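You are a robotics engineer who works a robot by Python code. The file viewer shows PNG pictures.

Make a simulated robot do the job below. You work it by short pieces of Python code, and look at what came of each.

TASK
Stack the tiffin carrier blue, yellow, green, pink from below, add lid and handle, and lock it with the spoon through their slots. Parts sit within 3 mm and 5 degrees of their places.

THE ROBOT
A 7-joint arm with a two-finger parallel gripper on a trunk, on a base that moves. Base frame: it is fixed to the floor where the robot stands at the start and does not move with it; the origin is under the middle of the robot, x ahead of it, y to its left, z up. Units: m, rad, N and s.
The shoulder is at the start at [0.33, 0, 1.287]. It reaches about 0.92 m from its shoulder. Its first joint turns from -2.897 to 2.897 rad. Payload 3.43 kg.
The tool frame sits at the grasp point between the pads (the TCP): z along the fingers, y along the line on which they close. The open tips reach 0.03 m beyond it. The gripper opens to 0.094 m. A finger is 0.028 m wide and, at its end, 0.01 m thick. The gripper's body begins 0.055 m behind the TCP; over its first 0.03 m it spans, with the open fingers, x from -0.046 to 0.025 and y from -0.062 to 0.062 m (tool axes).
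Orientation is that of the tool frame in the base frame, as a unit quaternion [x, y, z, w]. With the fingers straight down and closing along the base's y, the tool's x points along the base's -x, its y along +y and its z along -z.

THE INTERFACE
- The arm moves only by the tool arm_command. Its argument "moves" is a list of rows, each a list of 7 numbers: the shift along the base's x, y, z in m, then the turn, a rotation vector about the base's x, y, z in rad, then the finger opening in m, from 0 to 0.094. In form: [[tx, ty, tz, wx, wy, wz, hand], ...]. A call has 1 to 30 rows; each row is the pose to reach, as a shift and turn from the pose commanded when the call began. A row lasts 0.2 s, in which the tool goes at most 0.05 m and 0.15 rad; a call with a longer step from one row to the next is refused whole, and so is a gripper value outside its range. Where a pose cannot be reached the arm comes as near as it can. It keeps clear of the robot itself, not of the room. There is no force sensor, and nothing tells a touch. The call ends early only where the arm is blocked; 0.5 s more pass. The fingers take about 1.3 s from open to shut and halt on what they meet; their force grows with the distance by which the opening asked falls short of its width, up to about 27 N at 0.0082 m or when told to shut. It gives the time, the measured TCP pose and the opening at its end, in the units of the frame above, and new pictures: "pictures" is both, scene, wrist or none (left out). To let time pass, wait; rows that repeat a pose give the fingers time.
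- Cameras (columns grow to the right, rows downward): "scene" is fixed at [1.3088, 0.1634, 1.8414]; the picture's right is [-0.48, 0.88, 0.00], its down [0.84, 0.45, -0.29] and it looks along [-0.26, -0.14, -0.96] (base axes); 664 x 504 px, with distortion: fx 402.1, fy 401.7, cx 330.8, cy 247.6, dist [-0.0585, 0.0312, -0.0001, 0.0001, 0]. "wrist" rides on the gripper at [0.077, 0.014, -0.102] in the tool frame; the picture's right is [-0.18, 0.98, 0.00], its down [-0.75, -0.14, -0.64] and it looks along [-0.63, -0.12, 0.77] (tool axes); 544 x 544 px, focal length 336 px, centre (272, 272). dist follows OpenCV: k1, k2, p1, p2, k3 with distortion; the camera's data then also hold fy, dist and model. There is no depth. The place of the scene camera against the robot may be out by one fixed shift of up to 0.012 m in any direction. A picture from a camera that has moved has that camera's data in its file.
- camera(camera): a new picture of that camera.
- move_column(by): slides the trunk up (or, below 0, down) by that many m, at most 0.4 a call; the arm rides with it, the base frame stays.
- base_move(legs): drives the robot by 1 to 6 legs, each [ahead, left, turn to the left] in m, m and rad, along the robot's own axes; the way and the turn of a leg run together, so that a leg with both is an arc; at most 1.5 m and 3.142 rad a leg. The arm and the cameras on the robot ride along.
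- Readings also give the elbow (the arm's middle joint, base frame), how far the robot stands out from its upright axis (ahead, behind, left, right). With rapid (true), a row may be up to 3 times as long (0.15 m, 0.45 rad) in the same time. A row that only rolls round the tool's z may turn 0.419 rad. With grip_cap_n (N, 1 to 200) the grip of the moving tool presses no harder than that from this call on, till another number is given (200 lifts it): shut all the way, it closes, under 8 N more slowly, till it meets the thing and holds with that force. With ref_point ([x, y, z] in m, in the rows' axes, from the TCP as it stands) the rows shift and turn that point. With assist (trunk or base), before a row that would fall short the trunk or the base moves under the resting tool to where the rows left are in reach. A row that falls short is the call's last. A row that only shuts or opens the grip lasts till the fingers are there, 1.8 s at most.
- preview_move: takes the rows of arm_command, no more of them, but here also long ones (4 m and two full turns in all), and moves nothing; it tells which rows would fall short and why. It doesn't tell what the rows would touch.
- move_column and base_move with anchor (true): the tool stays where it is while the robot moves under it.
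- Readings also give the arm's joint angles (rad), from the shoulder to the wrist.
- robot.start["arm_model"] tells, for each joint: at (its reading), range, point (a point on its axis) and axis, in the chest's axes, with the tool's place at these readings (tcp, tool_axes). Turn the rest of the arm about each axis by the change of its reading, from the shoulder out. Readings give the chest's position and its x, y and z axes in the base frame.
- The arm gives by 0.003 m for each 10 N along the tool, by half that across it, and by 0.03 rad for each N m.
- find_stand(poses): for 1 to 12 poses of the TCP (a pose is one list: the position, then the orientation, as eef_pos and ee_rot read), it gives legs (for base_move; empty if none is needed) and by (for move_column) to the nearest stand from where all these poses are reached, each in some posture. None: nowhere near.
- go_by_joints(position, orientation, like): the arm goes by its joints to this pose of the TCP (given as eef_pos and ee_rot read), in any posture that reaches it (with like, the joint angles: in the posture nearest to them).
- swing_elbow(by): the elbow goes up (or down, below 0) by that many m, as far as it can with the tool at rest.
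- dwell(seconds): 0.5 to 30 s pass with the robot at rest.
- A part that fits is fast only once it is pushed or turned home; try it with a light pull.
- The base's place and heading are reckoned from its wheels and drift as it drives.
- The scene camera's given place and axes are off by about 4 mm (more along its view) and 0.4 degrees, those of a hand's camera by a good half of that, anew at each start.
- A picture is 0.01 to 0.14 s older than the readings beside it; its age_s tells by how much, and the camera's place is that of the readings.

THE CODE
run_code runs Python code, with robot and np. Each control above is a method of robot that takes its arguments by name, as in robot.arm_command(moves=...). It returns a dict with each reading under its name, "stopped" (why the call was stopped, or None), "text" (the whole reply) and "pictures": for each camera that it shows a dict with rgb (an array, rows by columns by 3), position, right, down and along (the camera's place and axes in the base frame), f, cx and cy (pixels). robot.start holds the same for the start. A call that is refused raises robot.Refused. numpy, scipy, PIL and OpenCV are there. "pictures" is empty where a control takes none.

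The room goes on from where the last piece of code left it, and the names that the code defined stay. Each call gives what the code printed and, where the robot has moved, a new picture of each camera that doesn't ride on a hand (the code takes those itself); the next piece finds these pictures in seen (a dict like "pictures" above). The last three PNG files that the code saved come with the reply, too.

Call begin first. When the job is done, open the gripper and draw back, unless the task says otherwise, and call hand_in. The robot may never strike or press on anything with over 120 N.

Request:
begin()

```text
The code runs in /workdir/runs/start0.
clock: 0.0
eef_pos: [0.6501, 0.254, 1.1021]
ee_rot: [0.0, 1.0, 0.0, 0.0]
width: 0.0939
joint angles: [-1.62, 1.419, 1.389, 1.922, -1.489, -1.792, -0.279]
elbow: [0.3486, 0.3674, 1.2369]
trunk travel left (down, up): [-0.482, 0.128]
robot x, y, heading: [-0.0034, -0.0014, -0.005]
stands out: [0.713, 0.45, 0.437, 0.29]
chest position: [0.3306, 0.0, 1.2869]
chest axes: [[1.0, 0.0, -0.0001], [0.0, 1.0, -0.0001], [0.0001, 0.0001, 1.0]]
at 0 s; pictures: scene
```

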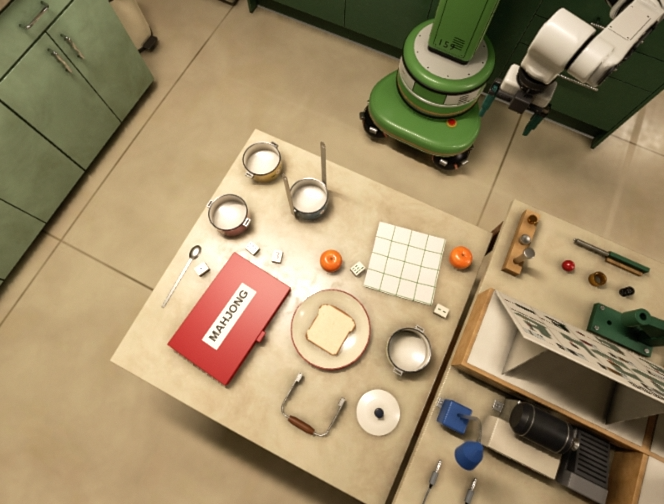

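```python
import cv2, os, json
from PIL import Image
print(os.getcwd(), os.listdir('.'))
for k,v in robot.start.items():
    if k!='pictures': print(k, v)
for k,v in robot.start['pictures'].items():
    print(k,{a:b for a,b in v.items() if a!='rgb'})
im=robot.start['pictures']['scene']['rgb']
Image.fromarray(im[110:504,90:520]).resize((1290,1182),Image.LANCZOS).save('a.png')
r=robot.camera(camera='wrist')
print(r['text'])
Image.fromarray(r['pictures']['wrist']['rgb']).save('w.png')
print({a:b for a,b in r['pictures']['wrist'].items() if a!='rgb'})
```

```text
/workdir/runs/start0 ['now.json', '.link', '.new', '.mark', '.shown', 'printed.txt', 'pics']
stopped None
text clock: 0.0
eef_pos: [0.6501, 0.254, 1.1021]
ee_rot: [0.0, 1.0, 0.0, 0.0]
width: 0.0939
joint angles: [-1.62, 1.419, 1.389, 1.922, -1.489, -1.792, -0.279]
elbow: [0.3486, 0.3674, 1.2369]
trunk travel left (down, up): [-0.482, 0.128]
robot x, y, heading: [-0.0034, -0.0014, -0.005]
stands out: [0.713, 0.45, 0.437, 0.29]
chest position: [0.3306, 0.0, 1.2869]
chest axes: [[1.0, 0.0, -0.0001], [0.0, 1.0, -0.0001], [0.0001, 0.0001, 1.0]]
clock 0.0
eef_pos [0.6501, 0.254, 1.1021]
ee_rot [0.0, 1.0, 0.0, 0.0]
width 0.0939
joint angles [-1.62, 1.419, 1.389, 1.922, -1.489, -1.792, -0.279]
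elbow [0.3486, 0.3674, 1.2369]
trunk travel left (down, up) [-0.482, 0.128]
robot x, y, heading [-0.0034, -0.0014, -0.005]
stands out [0.713, 0.45, 0.437, 0.29]
chest position [0.3306, 0.0, 1.2869]
chest axes [[1.0, 0.0, -0.0001], [0.0, 1.0, -0.0001], [0.0001, 0.0001, 1.0]]
arm_model {'at': [-1.61949, 1.41878, 1.38893, 1.92091, -1.48789, -1.79263, -0.27873], 'range': [[-2.86234, 2.86234], [-1.15192, 2.16421], [-2.56563, 2.56563], [0.03491, 2.56563], [-2.86234, 2.86234], [-2.00713, 2.00713], [-3.00197, 3.00197]], 'point': [[-0.0002, -0.0002, 0.1003], [-0.0002, -0.0002, 0.0003], [-0.0055, 0.1097, -0.0166], [0.0188, 0.3689, -0.0491], [0.1284, 0.3765, -0.029], [0.3205, 0.2544, 0.0202], [0.3205, 0.2544, -0.0498]], 'axis': [[0.0001, 0.0001, -1.0], [0.9988, 0.0487, 0.0001], [-0.0482, 0.9873, -0.1512], [0.1881, -0.1397, -0.9722], [0.938, -0.2679, 0.22], [-0.2746, -0.9616, -0.0001], [0.0, 0.0001, -1.0]], 'slides': [False, False, False, False, False, False, False], 'tcp': [0.3205, 0.2545, -0.1848], 'tool_axes': [[-1.0, -0.0005, 0.0], [-0.0005, 1.0, 0.0001], [0.0, 0.0001, -1.0]]}
scene {'position': array([1.3088, 0.1634, 1.8414]), 'right': array([-0.4751,  0.88  ,  0.    ]), 'down': array([ 0.8409,  0.454 , -0.2946]), 'along': array([-0.2593, -0.14  , -0.9556]), 'f': 402.1, 'cx': 330.8, 'cy': 247.6, 'fy': 401.7, 'dist': array([-0.0585,  0.0312, -0.0001,  0.0001,  0.    ]), 'model': 'radial', 'age_s': 0.09}
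wrist {'position': array([0.5757, 0.2678, 1.2034]), 'right': array([ 1.842e-01,  9.829e-01, -8.000e-04]), 'down': array([ 0.7546, -0.1408,  0.6409]), 'along': array([ 0.6298, -0.1187, -0.7676]), 'f': 335.9, 'cx': 272.0, 'cy': 272.0, 'age_s': 0.096}
taken
{'position': array([0.5757, 0.2678, 1.2034]), 'right': array([ 1.842e-01,  9.829e-01, -8.000e-04]), 'down': array([ 0.7546, -0.1408,  0.6409]), 'along': array([ 0.6298, -0.1187, -0.7676]), 'f': 335.9, 'cx': 272.0, 'cy': 272.0, 'age_s': 0.096}
at 0 s; pictures: a.png, w.png
```

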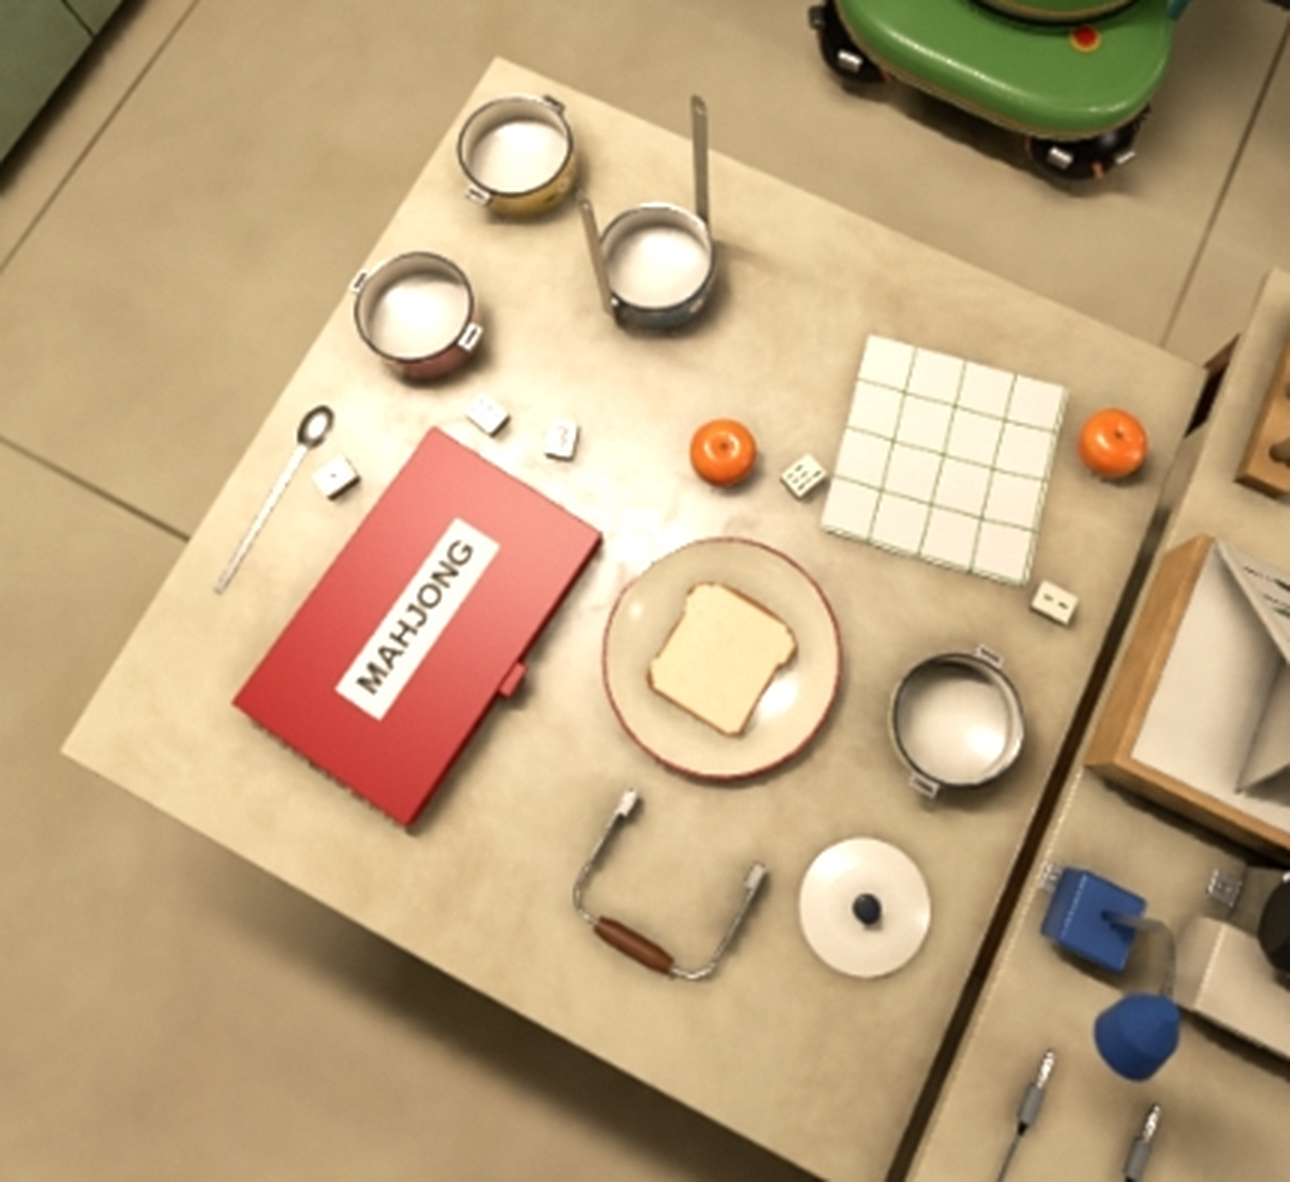

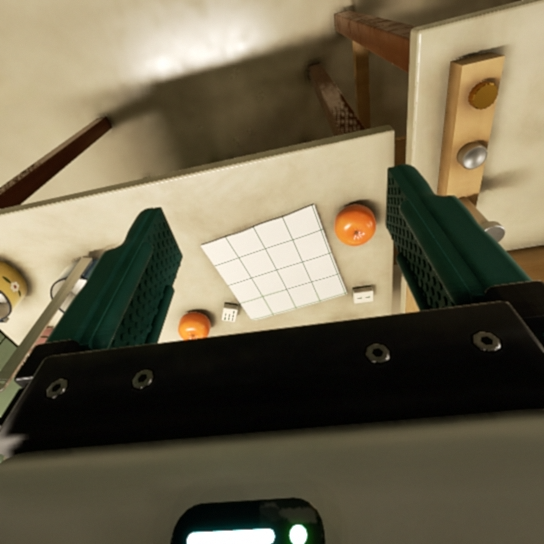

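```python
from scipy.spatial.transform import Rotation as Rot
np.set_printoptions(precision=4,suppress=True)
def Kd(c):
    K=np.array([[c['f'],0,c['cx']],[0,c.get('fy',c['f']),c['cy']],[0,0,1.]])
    return K, np.array(c.get('dist',np.zeros(5)),float)
def Rc(c):
    M=np.array([c['right'],c['down'],c['along']],float).T
    u,s,vt=np.linalg.svd(M); return u@vt
def ray(c,uv):
    K,d=Kd(c)
    p=cv2.undistortPoints(np.array([[uv]],float),K,d)[0,0]
    v=Rc(c)@np.array([p[0],p[1],1.]); return np.array(c['position'],float),v/np.linalg.norm(v)
def onz(c,uv,z):
    o,v=ray(c,uv); return o+v*(z-o[2])/v[2]
def proj(c,P):
    K,d=Kd(c); P=np.atleast_2d(P)
    q=(P-np.array(c['position']))@Rc(c)
    return cv2.projectPoints(q.astype(float),np.zeros(3),np.zeros(3),K,d)[0][:,0]
def tri(*obs):
    A=np.zeros((3,3));b=np.zeros(3)
    for c,uv in obs:
        o,v=ray(c,uv);M=np.eye(3)-np.outer(v,v);A+=M;b+=M@o
    P=np.linalg.solve(A,b)
    return P,[np.round(proj(c,P)[0]-np.array(uv),1) for c,uv in obs]
S0=robot.start['pictures']['scene'];W0=r['pictures']['wrist']
def s3(u,v): return (90+(u+.5)/3-.5,110+(v+.5)/3-.5)
print(tri((S0,s3(870,336)),(W0,(202,245))))
print(tri((S0,s3(1068,388)),(W0,(315,205))))
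print(tri((S0,s3(1027,582)),(W0,(347,293))))
print(tri((S0,s3(1205,370)),(W0,(393,128))))
```

```text
(array([0.8737, 0.0914, 0.7433]), [array([0.2, 0.3]), array([-0.6,  0. ])])
(array([0.8319, 0.2838, 0.7468]), [array([0.6, 0.3]), array([-1.3,  0.1])])
(array([1.0226, 0.3242, 0.7503]), [array([0.3, 0.1]), array([-0.5,  0. ])])
(array([0.7437, 0.3982, 0.7334]), [array([1. , 0.3]), array([-2.2,  0.4])])
at 0 s; pictures: none, as the robot has not moved
```

```python
ZT=0.74
for n,uv,z in [('corner NW',(498,57),0),('corner SW',(62,750),0),('corner NE',(1205,370),0),('yellow rim',(516,147),.055),('blue rim',(657,257),.055),('pink rim',(414,307),.055),('green rim',(957,718),.055),('lid',(864,907),.01),('knob',(867,908),.03),('spoonbowl',(316,426),0),('spoontip',(219,592),0),('hL',(628,800),0.005),('hR',(756,876),.005),('hgrip',(634,944),.008),
 ('ye1',(552,103),.055),('ye2',(478,195),.055),('pe1',(360,281),.055),('pe2',(470,336),.055),('ge1',(988,657),.055),('ge2',(924,787),.055),('gr1',(890,718),.055),('gr2',(1024,718),.055),('b1',(702,222),.055),('b2',(612,305),.055)]:
    print(n,onz(S0,s3(*uv),ZT+z))
for z in [.95,1.0,1.02,1.05]: print(z,onz(S0,s3(698,98),z),onz(S0,s3(585,196),z))
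print(robot.find_stand(poses=[[0.9,-0.15,0.8,0,1,0,0],[0.9,-0.15,1.15,0,1,0,0],[1.3,0.25,0.77,0,1,0,0],[1.2,-0.4,0.77,0,1,0,0]])['text'])
```

```text
corner NW [ 0.7751 -0.3961  0.74  ]
corner SW [ 1.5685 -0.369   0.74  ]
corner NE [0.7476 0.3939 0.74  ]
yellow rim [ 0.8806 -0.2985  0.795 ]
blue rim [ 0.9179 -0.1191  0.795 ]
pink rim [ 1.0704 -0.2949  0.795 ]
green rim [1.1684 0.3123 0.795 ]
lid [1.3416 0.3166 0.75  ]
knob [1.3405 0.3163 0.77  ]
spoonbowl [ 1.2063 -0.3358  0.74  ]
spoontip [ 1.3829 -0.3258  0.74  ]
hL [1.3607 0.097  0.745 ]
hR [1.3631 0.2244 0.745 ]
hgrip [1.4601 0.1594 0.748 ]
ye1 [ 0.8216 -0.2927  0.795 ]
ye2 [ 0.9427 -0.3036  0.795 ]
pe1 [ 1.0724 -0.3546  0.795 ]
pe2 [ 1.0701 -0.2329  0.795 ]
ge1 [1.1095 0.3139 0.795 ]
ge2 [1.2323 0.3122 0.795 ]
gr1 [1.1951 0.2622 0.795 ]
gr2 [1.1415 0.3627 0.795 ]
b1 [ 0.8656 -0.0991  0.795 ]
b2 [ 0.9806 -0.1321  0.795 ]
0.95 [ 0.8312 -0.1188  0.95  ] [ 0.9561 -0.1562  0.95  ]
1.0 [ 0.858 -0.103  1.   ] [ 0.9759 -0.1383  1.    ]
1.02 [ 0.8687 -0.0967  1.02  ] [ 0.9838 -0.1311  1.02  ]
1.05 [ 0.8848 -0.0872  1.05  ] [ 0.9957 -0.1203  1.05  ]
legs: [[0.525, 0.0, 0.0]]
by: -0.1
at 0 s; pictures: scene
```

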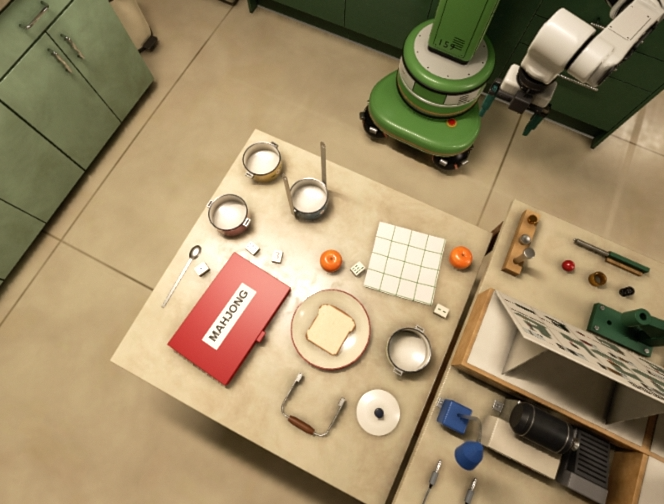

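```python
import pickle, time
ST={}
def upd(r):
    if 'eef_pos' in r:
        ST['p']=np.array(r['eef_pos'],float);ST['R']=Rot.from_quat(r['ee_rot']);ST['w']=r['width'];ST['r']=r
    if r.get('stopped'): print('STOPPED',r['stopped'])
    return r
upd(robot.start); ST['g']=0.094
def show():
    r=ST['r'];print('t',r['clock'],'p',ST['p'],'q',ST['R'].as_quat(),'w',ST['w'],'\n j',r['joint angles'],'elbow',r['elbow'],'base',r['robot x, y, heading'],'chest',r['chest position'])
RD=Rot.from_quat([0,1,0,0])
def down(yaw_deg): return Rot.from_euler('z',yaw_deg,degrees=True)*RD
def rows_to(p,R=None,g=None,v=0.04,w=0.12,p0=None,R0=None):
    p0=ST['p'] if p0 is None else p0; R0=ST['R'] if R0 is None else R0
    d=np.array(p,float)-p0
    rv=np.zeros(3) if R is None else (R*R0.inv()).as_rotvec()
    n=max(1,int(np.ceil(max(np.linalg.norm(d)/v,np.linalg.norm(rv)/w))))
    g=ST['g'] if g is None else g
    return d,rv,n,g
def goto(p,R=None,g=None,v=0.04,w=0.12,**kw):
    d,rv,n,g=rows_to(p,R,g,v,w); ST['g']=g
    i=0
    while i<n:
        m=min(30,n-i)
        rows=[list(d*k/n)+list(rv*k/n)+[g] for k in range(1,m+1)]
        r=upd(robot.arm_command(moves=rows,**kw)); i+=m
        if r.get('stopped'): print(r['text']); return r
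    e=np.linalg.norm(ST['p']-np.array(p))
    if e>0.003: print('pos err',ST['p']-np.array(p))
    return r
def rel(d,rv=(0,0,0),g=None,v=0.04,w=0.12,**kw):
    d=np.array(d,float);rv=np.array(rv,float)
    n=max(1,int(np.ceil(max(np.linalg.norm(d)/v,np.linalg.norm(rv)/w)-1e-9)))
    g=ST['g'] if g is None else g; ST['g']=g
    i=0
    while i<n:
        m=min(30,n-i)
        r=upd(robot.arm_command(moves=[list(d*k/n)+list(rv*k/n)+[g] for k in range(1,m+1)],**kw)); i+=m
        if r.get('stopped'): print(r['text']); return r
    return r
def grip(g,n=2,**kw):
    ST['g']=g
    return upd(robot.arm_command(moves=[[0,0,0,0,0,0,g]]*n,**kw))
def prev(p,R=None):
    d,rv,n,g=rows_to(p,R)
    n=min(n,30)
    print(robot.preview_move(moves=[list(d*k/n)+list(rv*k/n)+[g] for k in range(1,n+1)])['text'])
PICS={}
def snap(name,cam='wrist',scale=2,save=True):
    robot.dwell(seconds=0.5)
    c=robot.camera(camera=cam)['pictures'][cam]
    c=dict(c);c['tp']=ST['p'].copy();c['tR']=ST['R'];c['w']=ST['w']
    PICS[name]=c
    if save:
        im=Image.fromarray(c['rgb']);im.resize((im.width*scale,im.height*scale),Image.BICUBIC).save(name+'.png')
    return c
def crop(c,x0,y0,x1,y1,s,fn,pts=None,grid=None):
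    if isinstance(c,str): c=PICS[c]
    im=cv2.resize(c['rgb'][y0:y1,x0:x1],None,fx=s,fy=s,interpolation=cv2.INTER_CUBIC)
    if grid:
        for x in range((x0//grid+1)*grid,x1,grid):
            X=int((x-x0+.5)*s);cv2.line(im,(X,0),(X,8),(255,0,0),1);cv2.putText(im,str(x),(X-12,20),0,.4,(255,0,0),1)
        for y in range((y0//grid+1)*grid,y1,grid):
            Y=int((y-y0+.5)*s);cv2.line(im,(0,Y),(8,Y),(255,0,0),1);cv2.putText(im,str(y),(10,Y+4),0,.4,(255,0,0),1)
    if pts is not None:
        for u,v in pts:
            if abs(u)<5000 and abs(v)<5000: cv2.circle(im,(int(round((u-x0+.5)*s-.5)),int(round((v-y0+.5)*s-.5))),1,(255,0,255),-1)
    if fn: Image.fromarray(im).save(fn)
    return im
for uv,z in [((368,112),.25),((465,160),.1),((410,155),.25),((420,110),.45)]: print(onz(S0,uv,z))
r=upd(robot.base_move(legs=[[0.15,-0.10,0]]));show()
prev([0.80,-0.135,1.14],down(0))
```

```text
[ 0.2126 -0.2315  0.25  ]
[0.1278 0.2736 0.1   ]
[0.3258 0.0361 0.25  ]
[0.2394 0.0005 0.45  ]
t 2.0 p [0.8015 0.1522 1.1009] q [ 0.002  1.     0.    -0.001] w 0.0939 
 j [-1.62, 1.419, 1.389, 1.92, -1.487, -1.792, -0.279] elbow [0.4983, 0.2683, 1.237] base [0.1485, -0.0987, -0.005] chest [0.4785, -0.1014, 1.287]
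every row is in reach
at 2 s; pictures: scene
```

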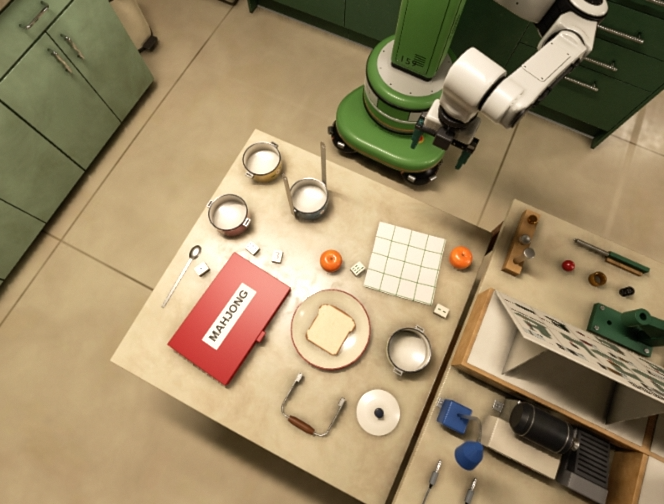

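```python
goto([0.80,0.1,1.14],down(0))
goto([0.86,-0.11,1.14],down(0));show()
c=snap('v1')
goto([0.92,-0.22,1.14],down(0));show()
c=snap('v2')
```

```text
pos err [-0.0025  0.0011  0.0015]
t 4.9 p [ 0.8623 -0.1102  1.1387] q [ 0.     1.    -0.001  0.001] w 0.0939 
 j [-0.939, 1.435, 1.302, 1.997, -1.555, -1.871, -1.042] elbow [0.7263, 0.1754, 1.2473] base [0.1479, -0.1004, -0.004] chest [0.4774, -0.0994, 1.2879]
t 6.7 p [ 0.9191 -0.2208  1.1403] q [ 0.     1.    -0.001  0.001] w 0.0939 
 j [-0.62, 1.559, 1.407, 1.738, -1.587, -1.735, -1.122] elbow [0.8008, 0.085, 1.291] base [0.1479, -0.1004, -0.004] chest [0.478, -0.1003, 1.2893]
at 7 s; pictures: scene, v1.png, v2.png
```

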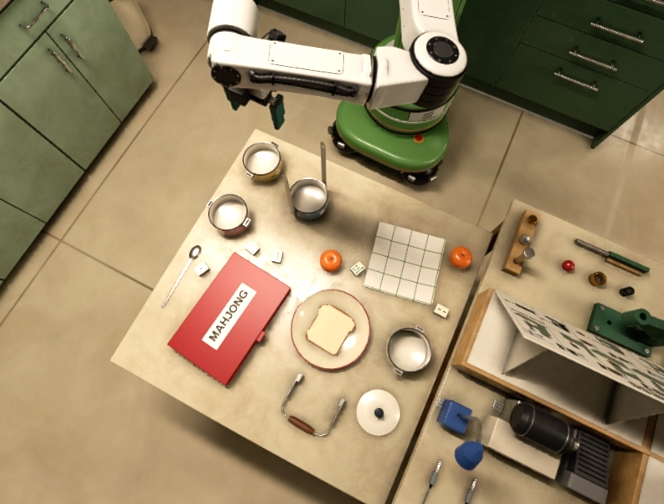

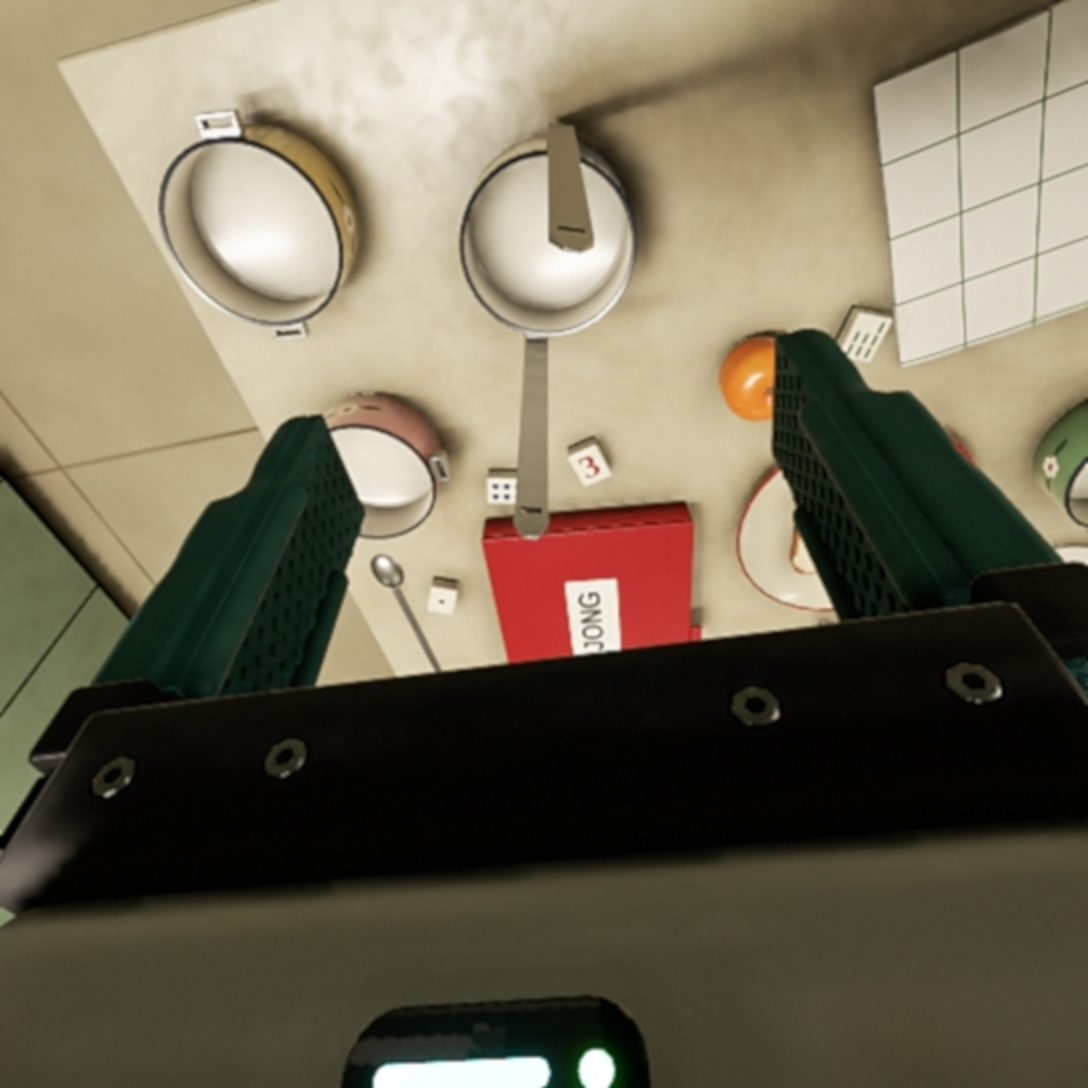

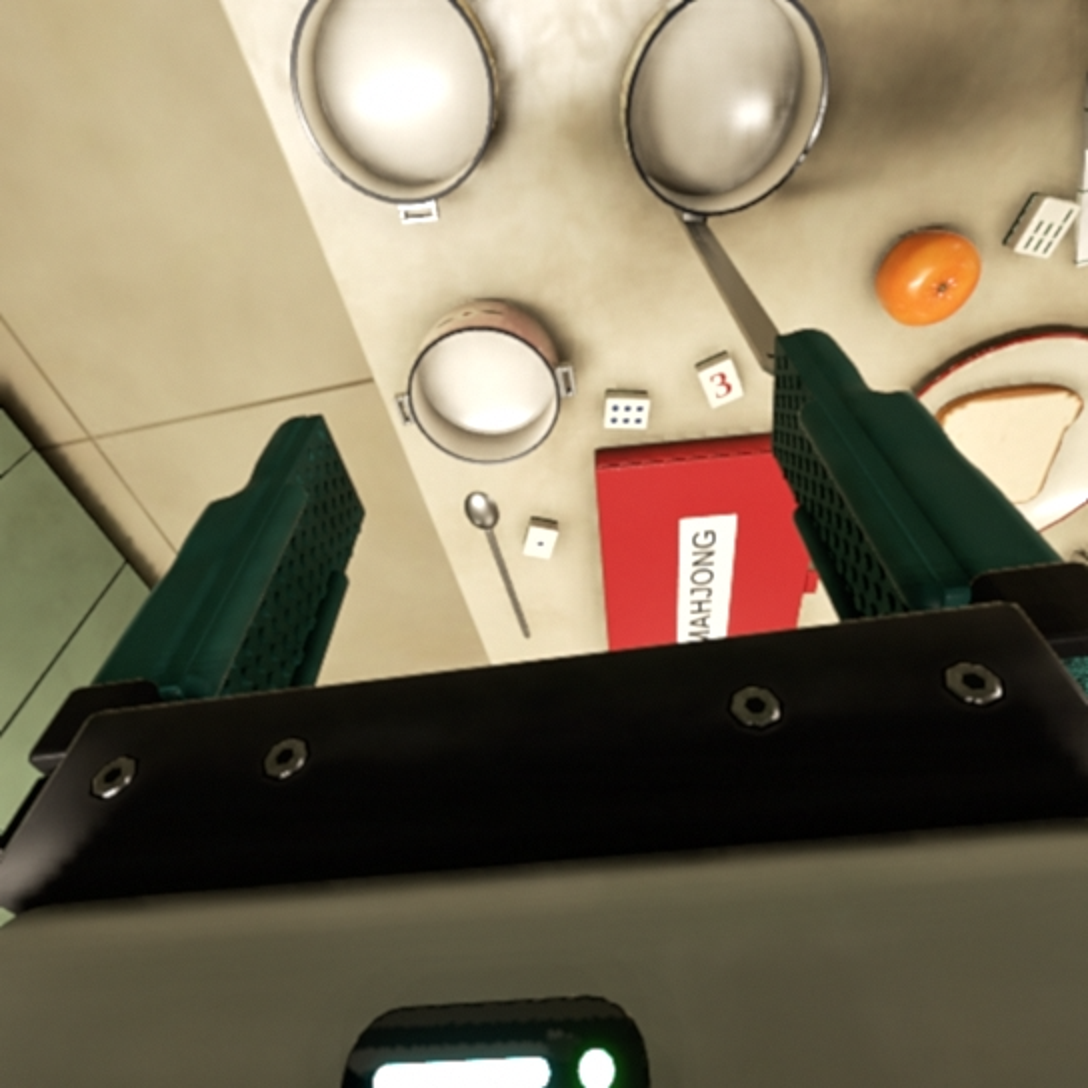

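```python
CMD={'p':np.array([0.9195,-0.2205,1.140]),'R':down(0)}
def sync():
    CMD['p']=ST['p'].copy();CMD['R']=ST['R']
def run_rows(poses,g=None,**kw):
    # poses: list of (p,R) absolute
    g=ST['g'] if g is None else g; ST['g']=g
    for i in range(0,len(poses),30):
        ch=poses[i:i+30]
        rows=[[float(x) for x in list(p-CMD['p'])+list((R*CMD['R'].inv()).as_rotvec())+[g]] for p,R in ch]
        r=upd(robot.arm_command(moves=rows,**kw))
        if r.get('stopped'):
            print(r['text']); sync(); raise RuntimeError('stopped')
        CMD['p'],CMD['R']=np.array(ch[-1][0],float),ch[-1][1]
    e=ST['p']-CMD['p']; er=(ST['R']*CMD['R'].inv()).as_rotvec()
    if np.linalg.norm(e)>0.004 or np.linalg.norm(er)>0.015: print('err',e,er)
    return r
def interp(p0,R0,p,R,v=0.04,w=0.12):
    d=np.array(p,float)-p0; rv=(R*R0.inv()).as_rotvec()
    n=max(1,int(np.ceil(max(np.linalg.norm(d)/v,np.linalg.norm(rv)/w)-1e-9)))
    return [(p0+d*k/n,Rot.from_rotvec(rv*k/n)*R0) for k in range(1,n+1)]
def goto(p=None,R=None,g=None,v=0.04,w=0.12,**kw):
    p=CMD['p'] if p is None else p; R=CMD['R'] if R is None else R
    ps=interp(CMD['p'],CMD['R'],p,R,v,w)
    return run_rows(ps,g,**kw)
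def rel(d,rv=(0,0,0),**kw):
    return goto(CMD['p']+np.array(d,float),Rot.from_rotvec(rv)*CMD['R'],**kw)
def prev(p,R=None,via=()):
    R=CMD['R'] if R is None else R
    pts=list(via)+[(p,R)];ps=[];p0,R0=CMD['p'],CMD['R']
    for a,b in pts:
        ps+=interp(p0,R0,a,b,0.1,0.3);p0,R0=np.array(a,float),b
    rows=[[float(x) for x in list(p-CMD['p'])+list((R*CMD['R'].inv()).as_rotvec())+[ST['g']]] for p,R in ps]
    print(robot.preview_move(moves=rows[:30])['text'])
def snap(name,cam='wrist',scale=2,save=True):
    upd(robot.dwell(seconds=0.6))
    c=robot.camera(camera=cam)['pictures'][cam]
    c=dict(c);c['tp']=ST['p'].copy();c['tR']=ST['R'];c['w']=ST['w'];c['cp']=CMD['p'].copy();c['cR']=CMD['R'];c['j']=ST['r']['joint angles'];c['chest']=ST['r']['chest position']
    PICS[name]=c
    if save:
        im=Image.fromarray(c['rgb']);im.resize((im.width*scale,im.height*scale),Image.BICUBIC).save(name+'.png')
    return c
for n in ['v1','v2']:
    c=PICS[n];print(c['tR'].inv().apply(c['position']-c['tp']),(c['tR'].inv().as_matrix()@Rc(c)).T)
goto([0.86,-0.15,1.12],down(30));c=snap('v3');print(ST['p']-CMD['p']);show()
goto([0.90,-0.16,1.12],down(75));c=snap('v4');print(ST['p']-CMD['p']);show()
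goto([0.88,-0.07,1.12],down(-45));c=snap('v5');print(ST['p']-CMD['p']);show()
```

```text
[ 0.075   0.0147 -0.1038] [[-0.1853  0.9827 -0.0012]
 [-0.7547 -0.1431 -0.6403]
 [-0.6294 -0.1177  0.7681]]
[ 0.076   0.0135 -0.1009] [[-0.1855  0.9826 -0.0004]
 [-0.7533 -0.1425 -0.642 ]
 [-0.6309 -0.1188  0.7667]]
[ 0.0003 -0.0027 -0.0001]
t 9.3 p [ 0.8603 -0.1527  1.1199] q [-0.2599  0.9656  0.      0.002 ] w 0.0939 
 j [-0.852, 1.494, 1.389, 1.997, -1.573, -1.766, -1.669] elbow [0.7523, 0.1517, 1.2601] base [0.1479, -0.1005, -0.004] chest [0.4788, -0.101, 1.2819]
[ 0.0007 -0.0018 -0.0006]
t 11.8 p [ 0.9007 -0.1618  1.1194] q [-0.6102  0.7922  0.003  -0.001 ] w 0.0939 
 j [-0.791, 1.518, 1.421, 1.852, -1.564, -1.735, -2.375] elbow [0.7662, 0.1362, 1.2718] base [0.1479, -0.1005, -0.004] chest [0.4774, -0.1007, 1.2877]
[ 0.0005 -0.0013 -0.0009]
t 16.4 p [ 0.8805 -0.0713  1.1191] q [ 0.38   0.925  0.002 -0.001] w 0.0939 
 j [-1.023, 1.428, 1.351, 1.939, -1.511, -1.829, -0.115] elbow [0.7024, 0.195, 1.2432] base [0.1479, -0.1005, -0.004] chest [0.4782, -0.1008, 1.2889]
at 16 s; pictures: scene, v3.png, v4.png, v5.png
```

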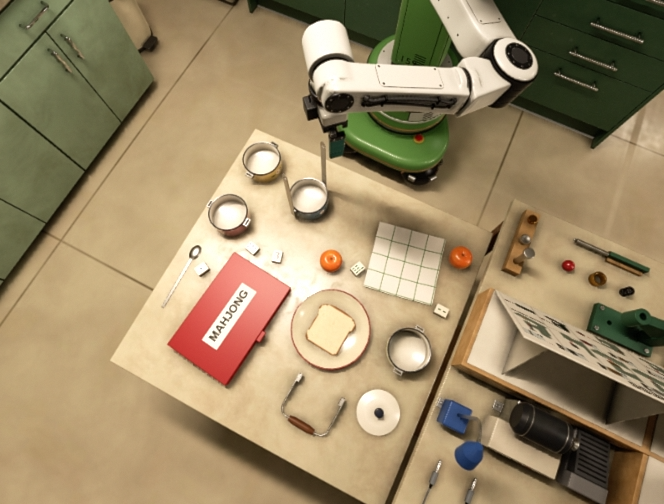

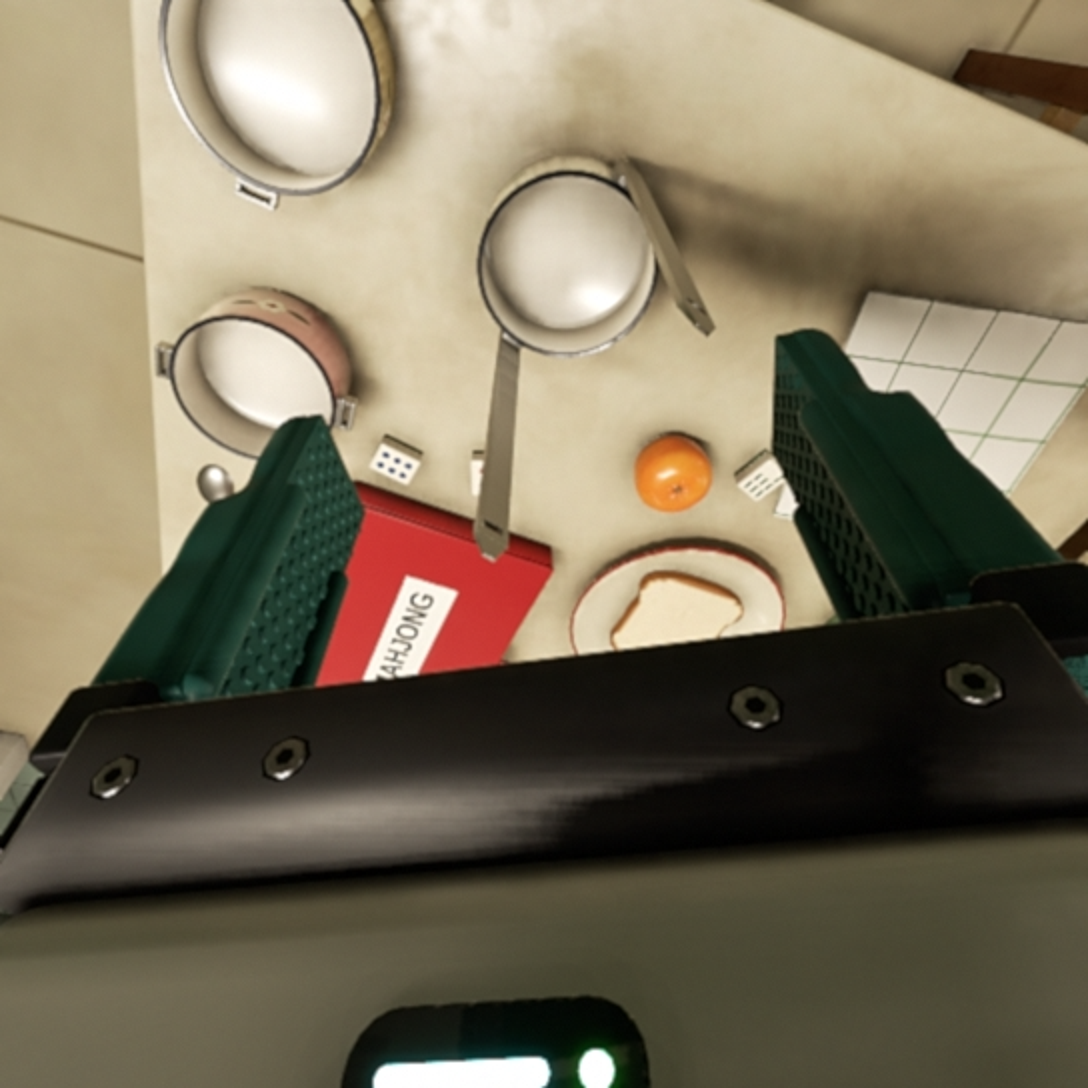

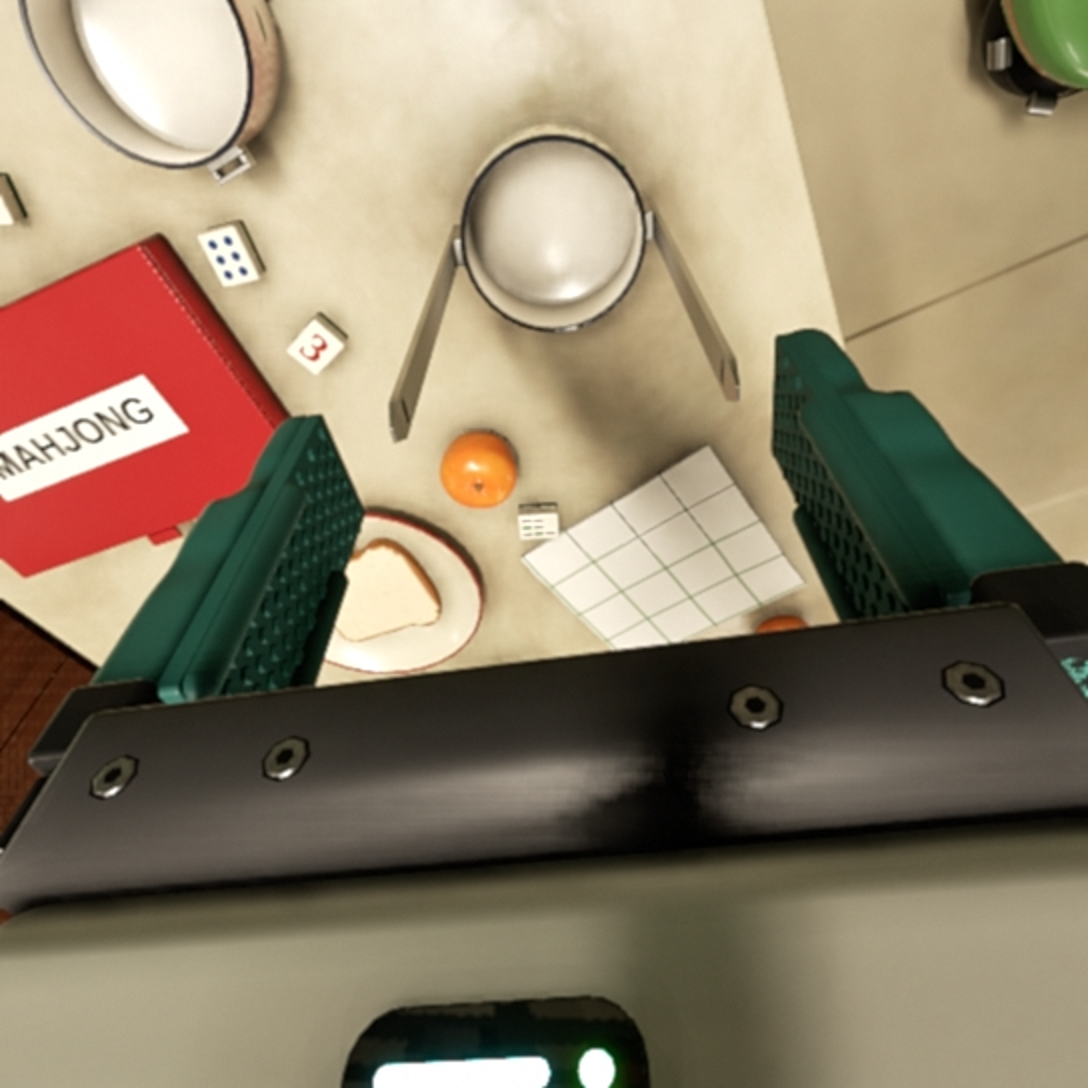

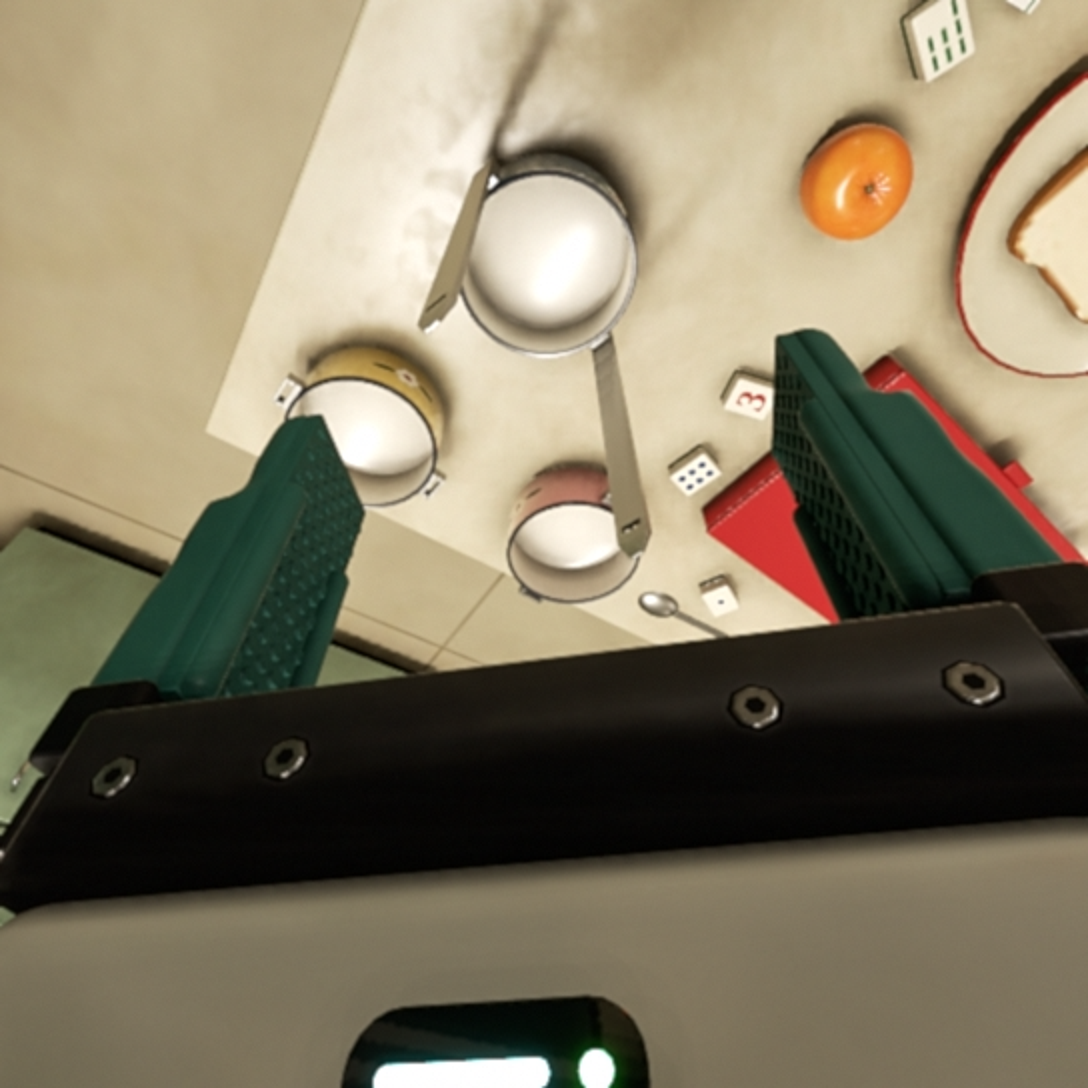

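```python
def h(u,v): return ((u+.5)/2-.5,(v+.5)/2-.5)
def T(**kw): return tri(*[(PICS[k],h(*uv)) for k,uv in kw.items()])
print('near tip',T(v1=(572,250),v3=(709,333),v4=(735,398),v5=(428,329)))
print('far tip',T(v1=(531,539),v3=(490,559),v4=(400,439),v5=(633,555)))
print('near slot',T(v1=(571,230),v3=(697,310),v4=(732,372),v5=(437,305)))
print('far slot',T(v1=(531,510),v3=(492,527),v4=(403,412),v5=(631,525)))
print('corner',T(v1=(59,63),v5=(206,431)))
print('napkin',T(v1=(874,86),v3=(868,292),v4=(708,446)))
print('tile6',T(v1=(503,488),v2=(626,412),v3=(395,463),v4=(227,256),v5=(695,473)))
print('tile1',T(v1=(441,602),v2=(540,543),v5=(720,599)))
# rectified views
def rect(c,z,x0=0.74,x1=1.44,y0=-0.42,y1=0.28,res=0.001):
    xs=np.arange(x0,x1,res);ys=np.arange(y0,y1,res)
    X,Y=np.meshgrid(xs,ys,indexing='ij')
    P=np.stack([X,Y,np.full_like(X,z)],-1).reshape(-1,3)
    q=(P-c['position'])@Rc(c)
    if 'dist' in c and np.any(c['dist']): uv=proj(c,P)
    else: uv=q[:,:2]/q[:,2:]*c['f']+[c['cx'],c['cy']]
    uv[q[:,2]<0.01]=-1
    uv=uv.reshape(len(xs),len(ys),2).astype(np.float32)
    return cv2.remap(c['rgb'],uv[...,0],uv[...,1],cv2.INTER_CUBIC),uv
ims=[rect(PICS[n],0.745)[0] for n in ['v1','v3','v4','v5']]
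Image.fromarray(np.vstack([np.hstack(ims[:2]),np.hstack(ims[2:])])).save('a.png')
```

```text
near tip (array([ 0.8554, -0.0992,  1.0079]), [array([-0.4, -0.9]), array([-3.6,  0.6]), array([1.2, 2. ]), array([ 0.1, -1.4])])
far tip (array([ 0.9729, -0.1373,  1.0087]), [array([-0.8, -1.8]), array([-0.2,  0.1]), array([-1.2,  2.1]), array([-0.1,  0.1])])
near slot (array([ 0.8544, -0.0989,  0.9887]), [array([-0.5, -0.7]), array([-1.4, -0.2]), array([-1.7,  2.5]), array([-1.9, -1.4])])
far slot (array([ 0.9748, -0.1376,  0.9858]), [array([-0.3, -0.8]), array([-0.6,  0.7]), array([-0.4,  0.9]), array([-0.3, -0.5])])
corner (array([ 0.7704, -0.391 ,  0.7448]), [array([0. , 0.8]), array([-0.3, -0.4])])
napkin (array([0.8716, 0.0935, 0.7452]), [array([-0.5, -0.9]), array([0.1, 0.2]), array([-0.4,  0.4])])
tile6 (array([ 1.1193, -0.1937,  0.753 ]), [array([1. , 0.1]), array([-0.8, -0.2]), array([-0.8,  0.1]), array([0.4, 1. ]), array([-0.6, -0.2])])
tile1 (array([ 1.2398, -0.2871,  0.7574]), [array([ 0.2, -0.7]), array([-0.1, -0.1]), array([0.3, 0.7])])
at 16 s; pictures: a.png
```

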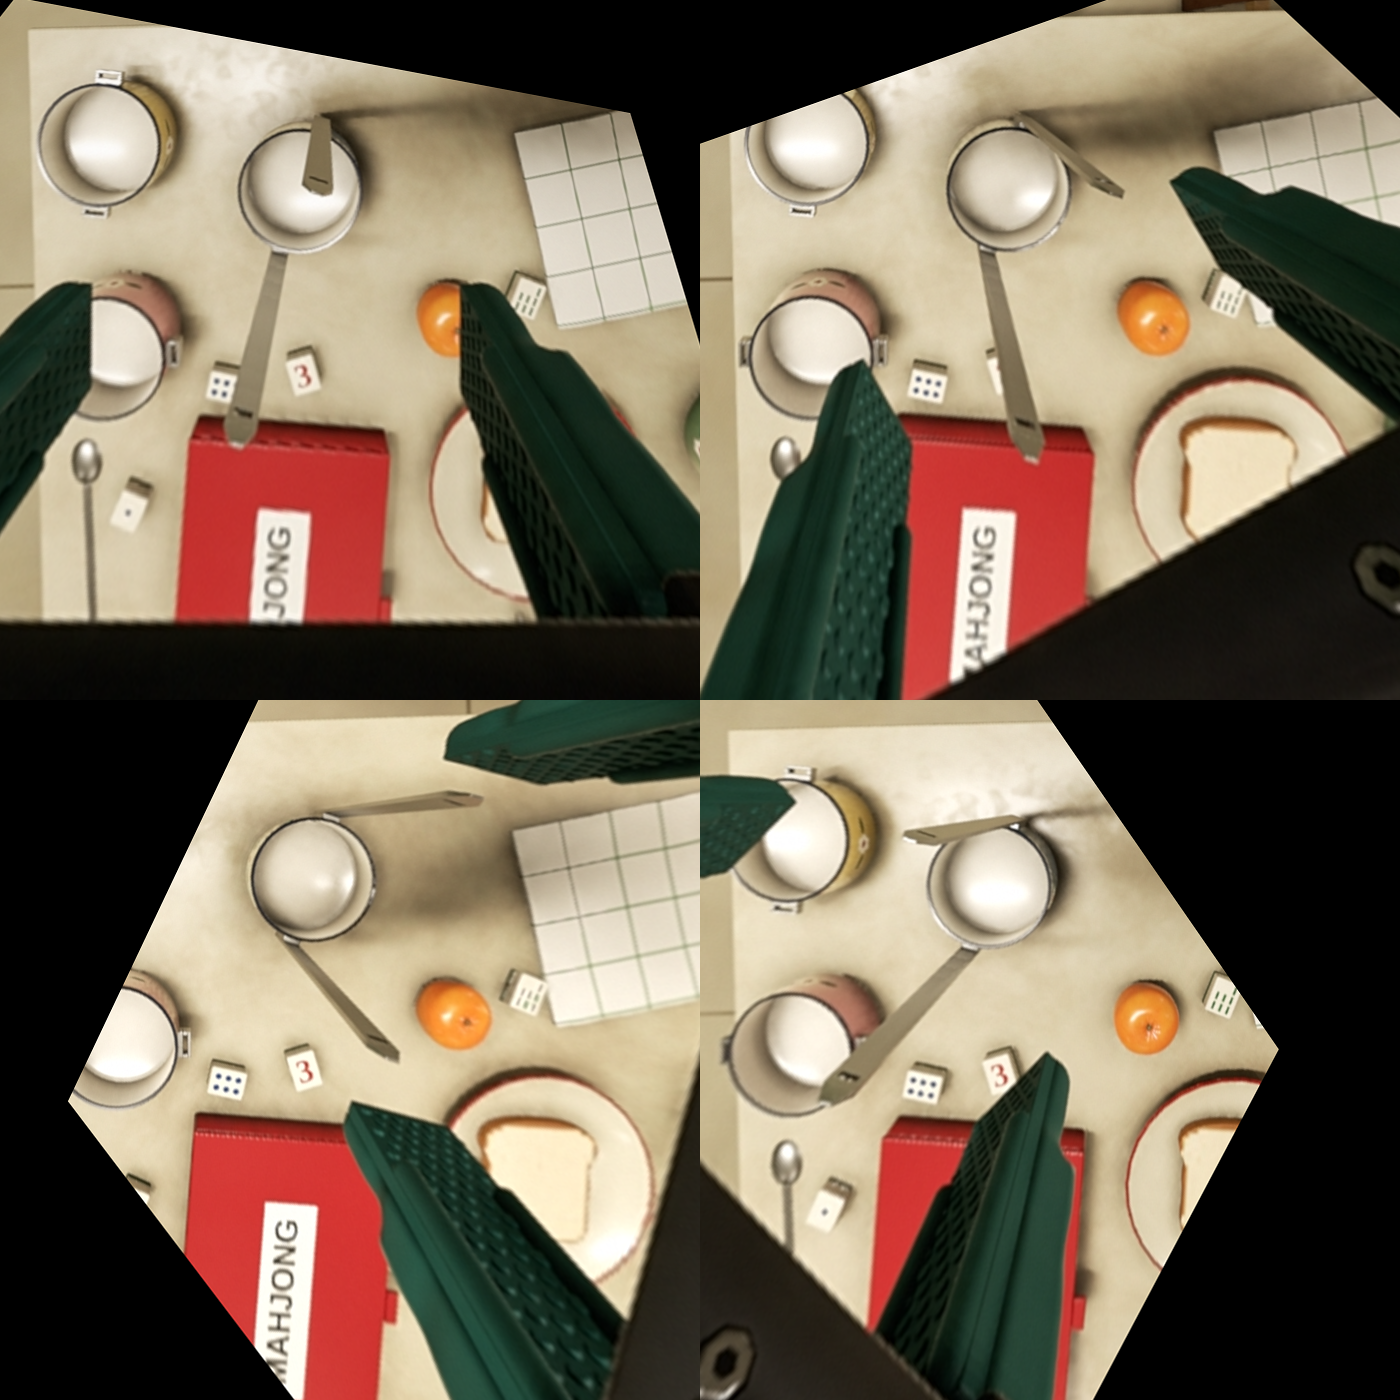

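```python
CP0=np.array([0.077,0.014,-0.102])
Ms=[(PICS[n]['tR'].inv().as_matrix()@Rc(PICS[n])) for n in ['v1','v2','v3','v4','v5']]
CR0=Rot.from_matrix(np.array(Ms)).mean()
print(CR0.as_matrix().T,np.mean([PICS[n]['tR'].inv().apply(PICS[n]['position']-PICS[n]['tp']) for n in ['v1','v2','v3','v4','v5']],0))
def aim(P,R,dist,uv=(272,130)):
    d=CR0.apply([(uv[0]-272)/336,(uv[1]-272)/336,1]);d/=np.linalg.norm(d)
    return np.array(P)-R.apply(d)*dist-R.apply(CP0)
NP=[0.95,0.205,0.745]
def tl(yaw,tx=0,ty=0): return down(yaw)*Rot.from_euler('xy',[tx,ty],degrees=True)
goto([0.88,0.12,1.12],down(-45))
views=[(tl(-45),0.36),(tl(-90),0.33),(tl(-135),0.33),(tl(-90,0,20),0.40),(tl(-45,15,0),0.30),(tl(0),0.30),(tl(0,0,-15),0.36),(tl(0,-15,15),0.40),(tl(45),0.36),(tl(85),0.36),(tl(40,15,10),0.42),(tl(0),0.45)]
for i,(R,d) in enumerate(views):
    p=aim(NP,R,d);print(i,p)
    goto(p,R);c=snap('k%d'%i,save=False);print('  ',ST['p']-CMD['p'],(ST['R']*CMD['R'].inv()).as_rotvec(),c['j'])
Image.fromarray(np.vstack([np.hstack([PICS['k%d'%(4*j+i)]['rgb'][:360] for i in range(4)]) for j in range(3)])).save('a.png')
```

```text
[[-0.1849  0.9828 -0.0003]
 [-0.7536 -0.142  -0.6418]
 [-0.6308 -0.1184  0.7668]] [ 0.0755  0.0142 -0.1026]
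0 [0.935  0.2276 0.9872]
   [-0.0027  0.0017  0.0014] [0.0045 0.0003 0.0058] [-1.328, 1.314, 1.473, 1.283, -1.295, -1.588, 0.836]
1 [0.9538 0.2229 0.9585]
   [-0.0004  0.0001 -0.    ] [-0.     -0.0028  0.0085] [-1.265, 1.321, 1.548, 1.192, -1.332, -1.494, 1.625]
2 [0.9653 0.215  0.9585]
   [-0.0005 -0.0004  0.0006] [0.    0.    0.005] [-1.225, 1.346, 1.58, 1.155, -1.37, -1.473, 2.405]
3 [0.9575 0.1449 1.0216]
   [-0.0008 -0.0008 -0.0004] [-0.0023 -0.0068  0.006 ] [-1.164, 1.44, 1.564, 1.546, -1.115, -1.698, 1.201]
4 [0.9787 0.2469 0.923 ]
   [0.0001 0.0017 0.0013] [-0.0013 -0.0011  0.0029] [-0.96, 1.26, 1.332, 0.504, -1.299, -1.658, 1.244]
5 [0.9407 0.2071 0.9299]
   [-0.0003 -0.0016  0.0005] [-0.    -0.002  0.004] [-1.293, 1.166, 1.421, 1.267, -1.14, -1.583, 0.054]
6 [0.8616 0.2104 0.9721]
   [-0.0019  0.0009 -0.0008] [0.0037 0.0009 0.0025] [-1.681, 1.101, 1.436, 1.733, -1.119, -1.501, 0.017]
7 [0.9838 0.1397 1.0184]
   [-0.0015 -0.0004 -0.0016] [ 0.0014 -0.0011  0.0018] [-0.969, 1.443, 1.562, 1.176, -1.237, -1.834, -0.159]
8 [0.9274 0.19   0.9872]
   [-0.0008  0.0005  0.0017] [ 0.0045 -0.0003  0.0005] [-1.33, 1.246, 1.415, 1.414, -1.22, -1.667, -0.833]
9 [0.9423 0.179  0.9872]
   [-0.0001 -0.0002  0.0008] [0.0031 0.0055 0.001 ] [-1.276, 1.213, 1.356, 1.382, -1.175, -1.707, -1.531]
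10 [0.8999 0.2751 1.0354]
   [ 0.0005  0.0003 -0.0001] [ 0.0045 -0.0015  0.0033] [-1.389, 1.26, 1.248, 1.089, -1.449, -1.765, -0.398]
11 [0.8975 0.2152 1.0733]
   [ 0.0003 -0.0022  0.    ] [ 0.006 -0.004  0.008] [-1.41, 1.375, 1.353, 1.494, -1.349, -1.766, -0.051]
at 46 s; pictures: scene
```

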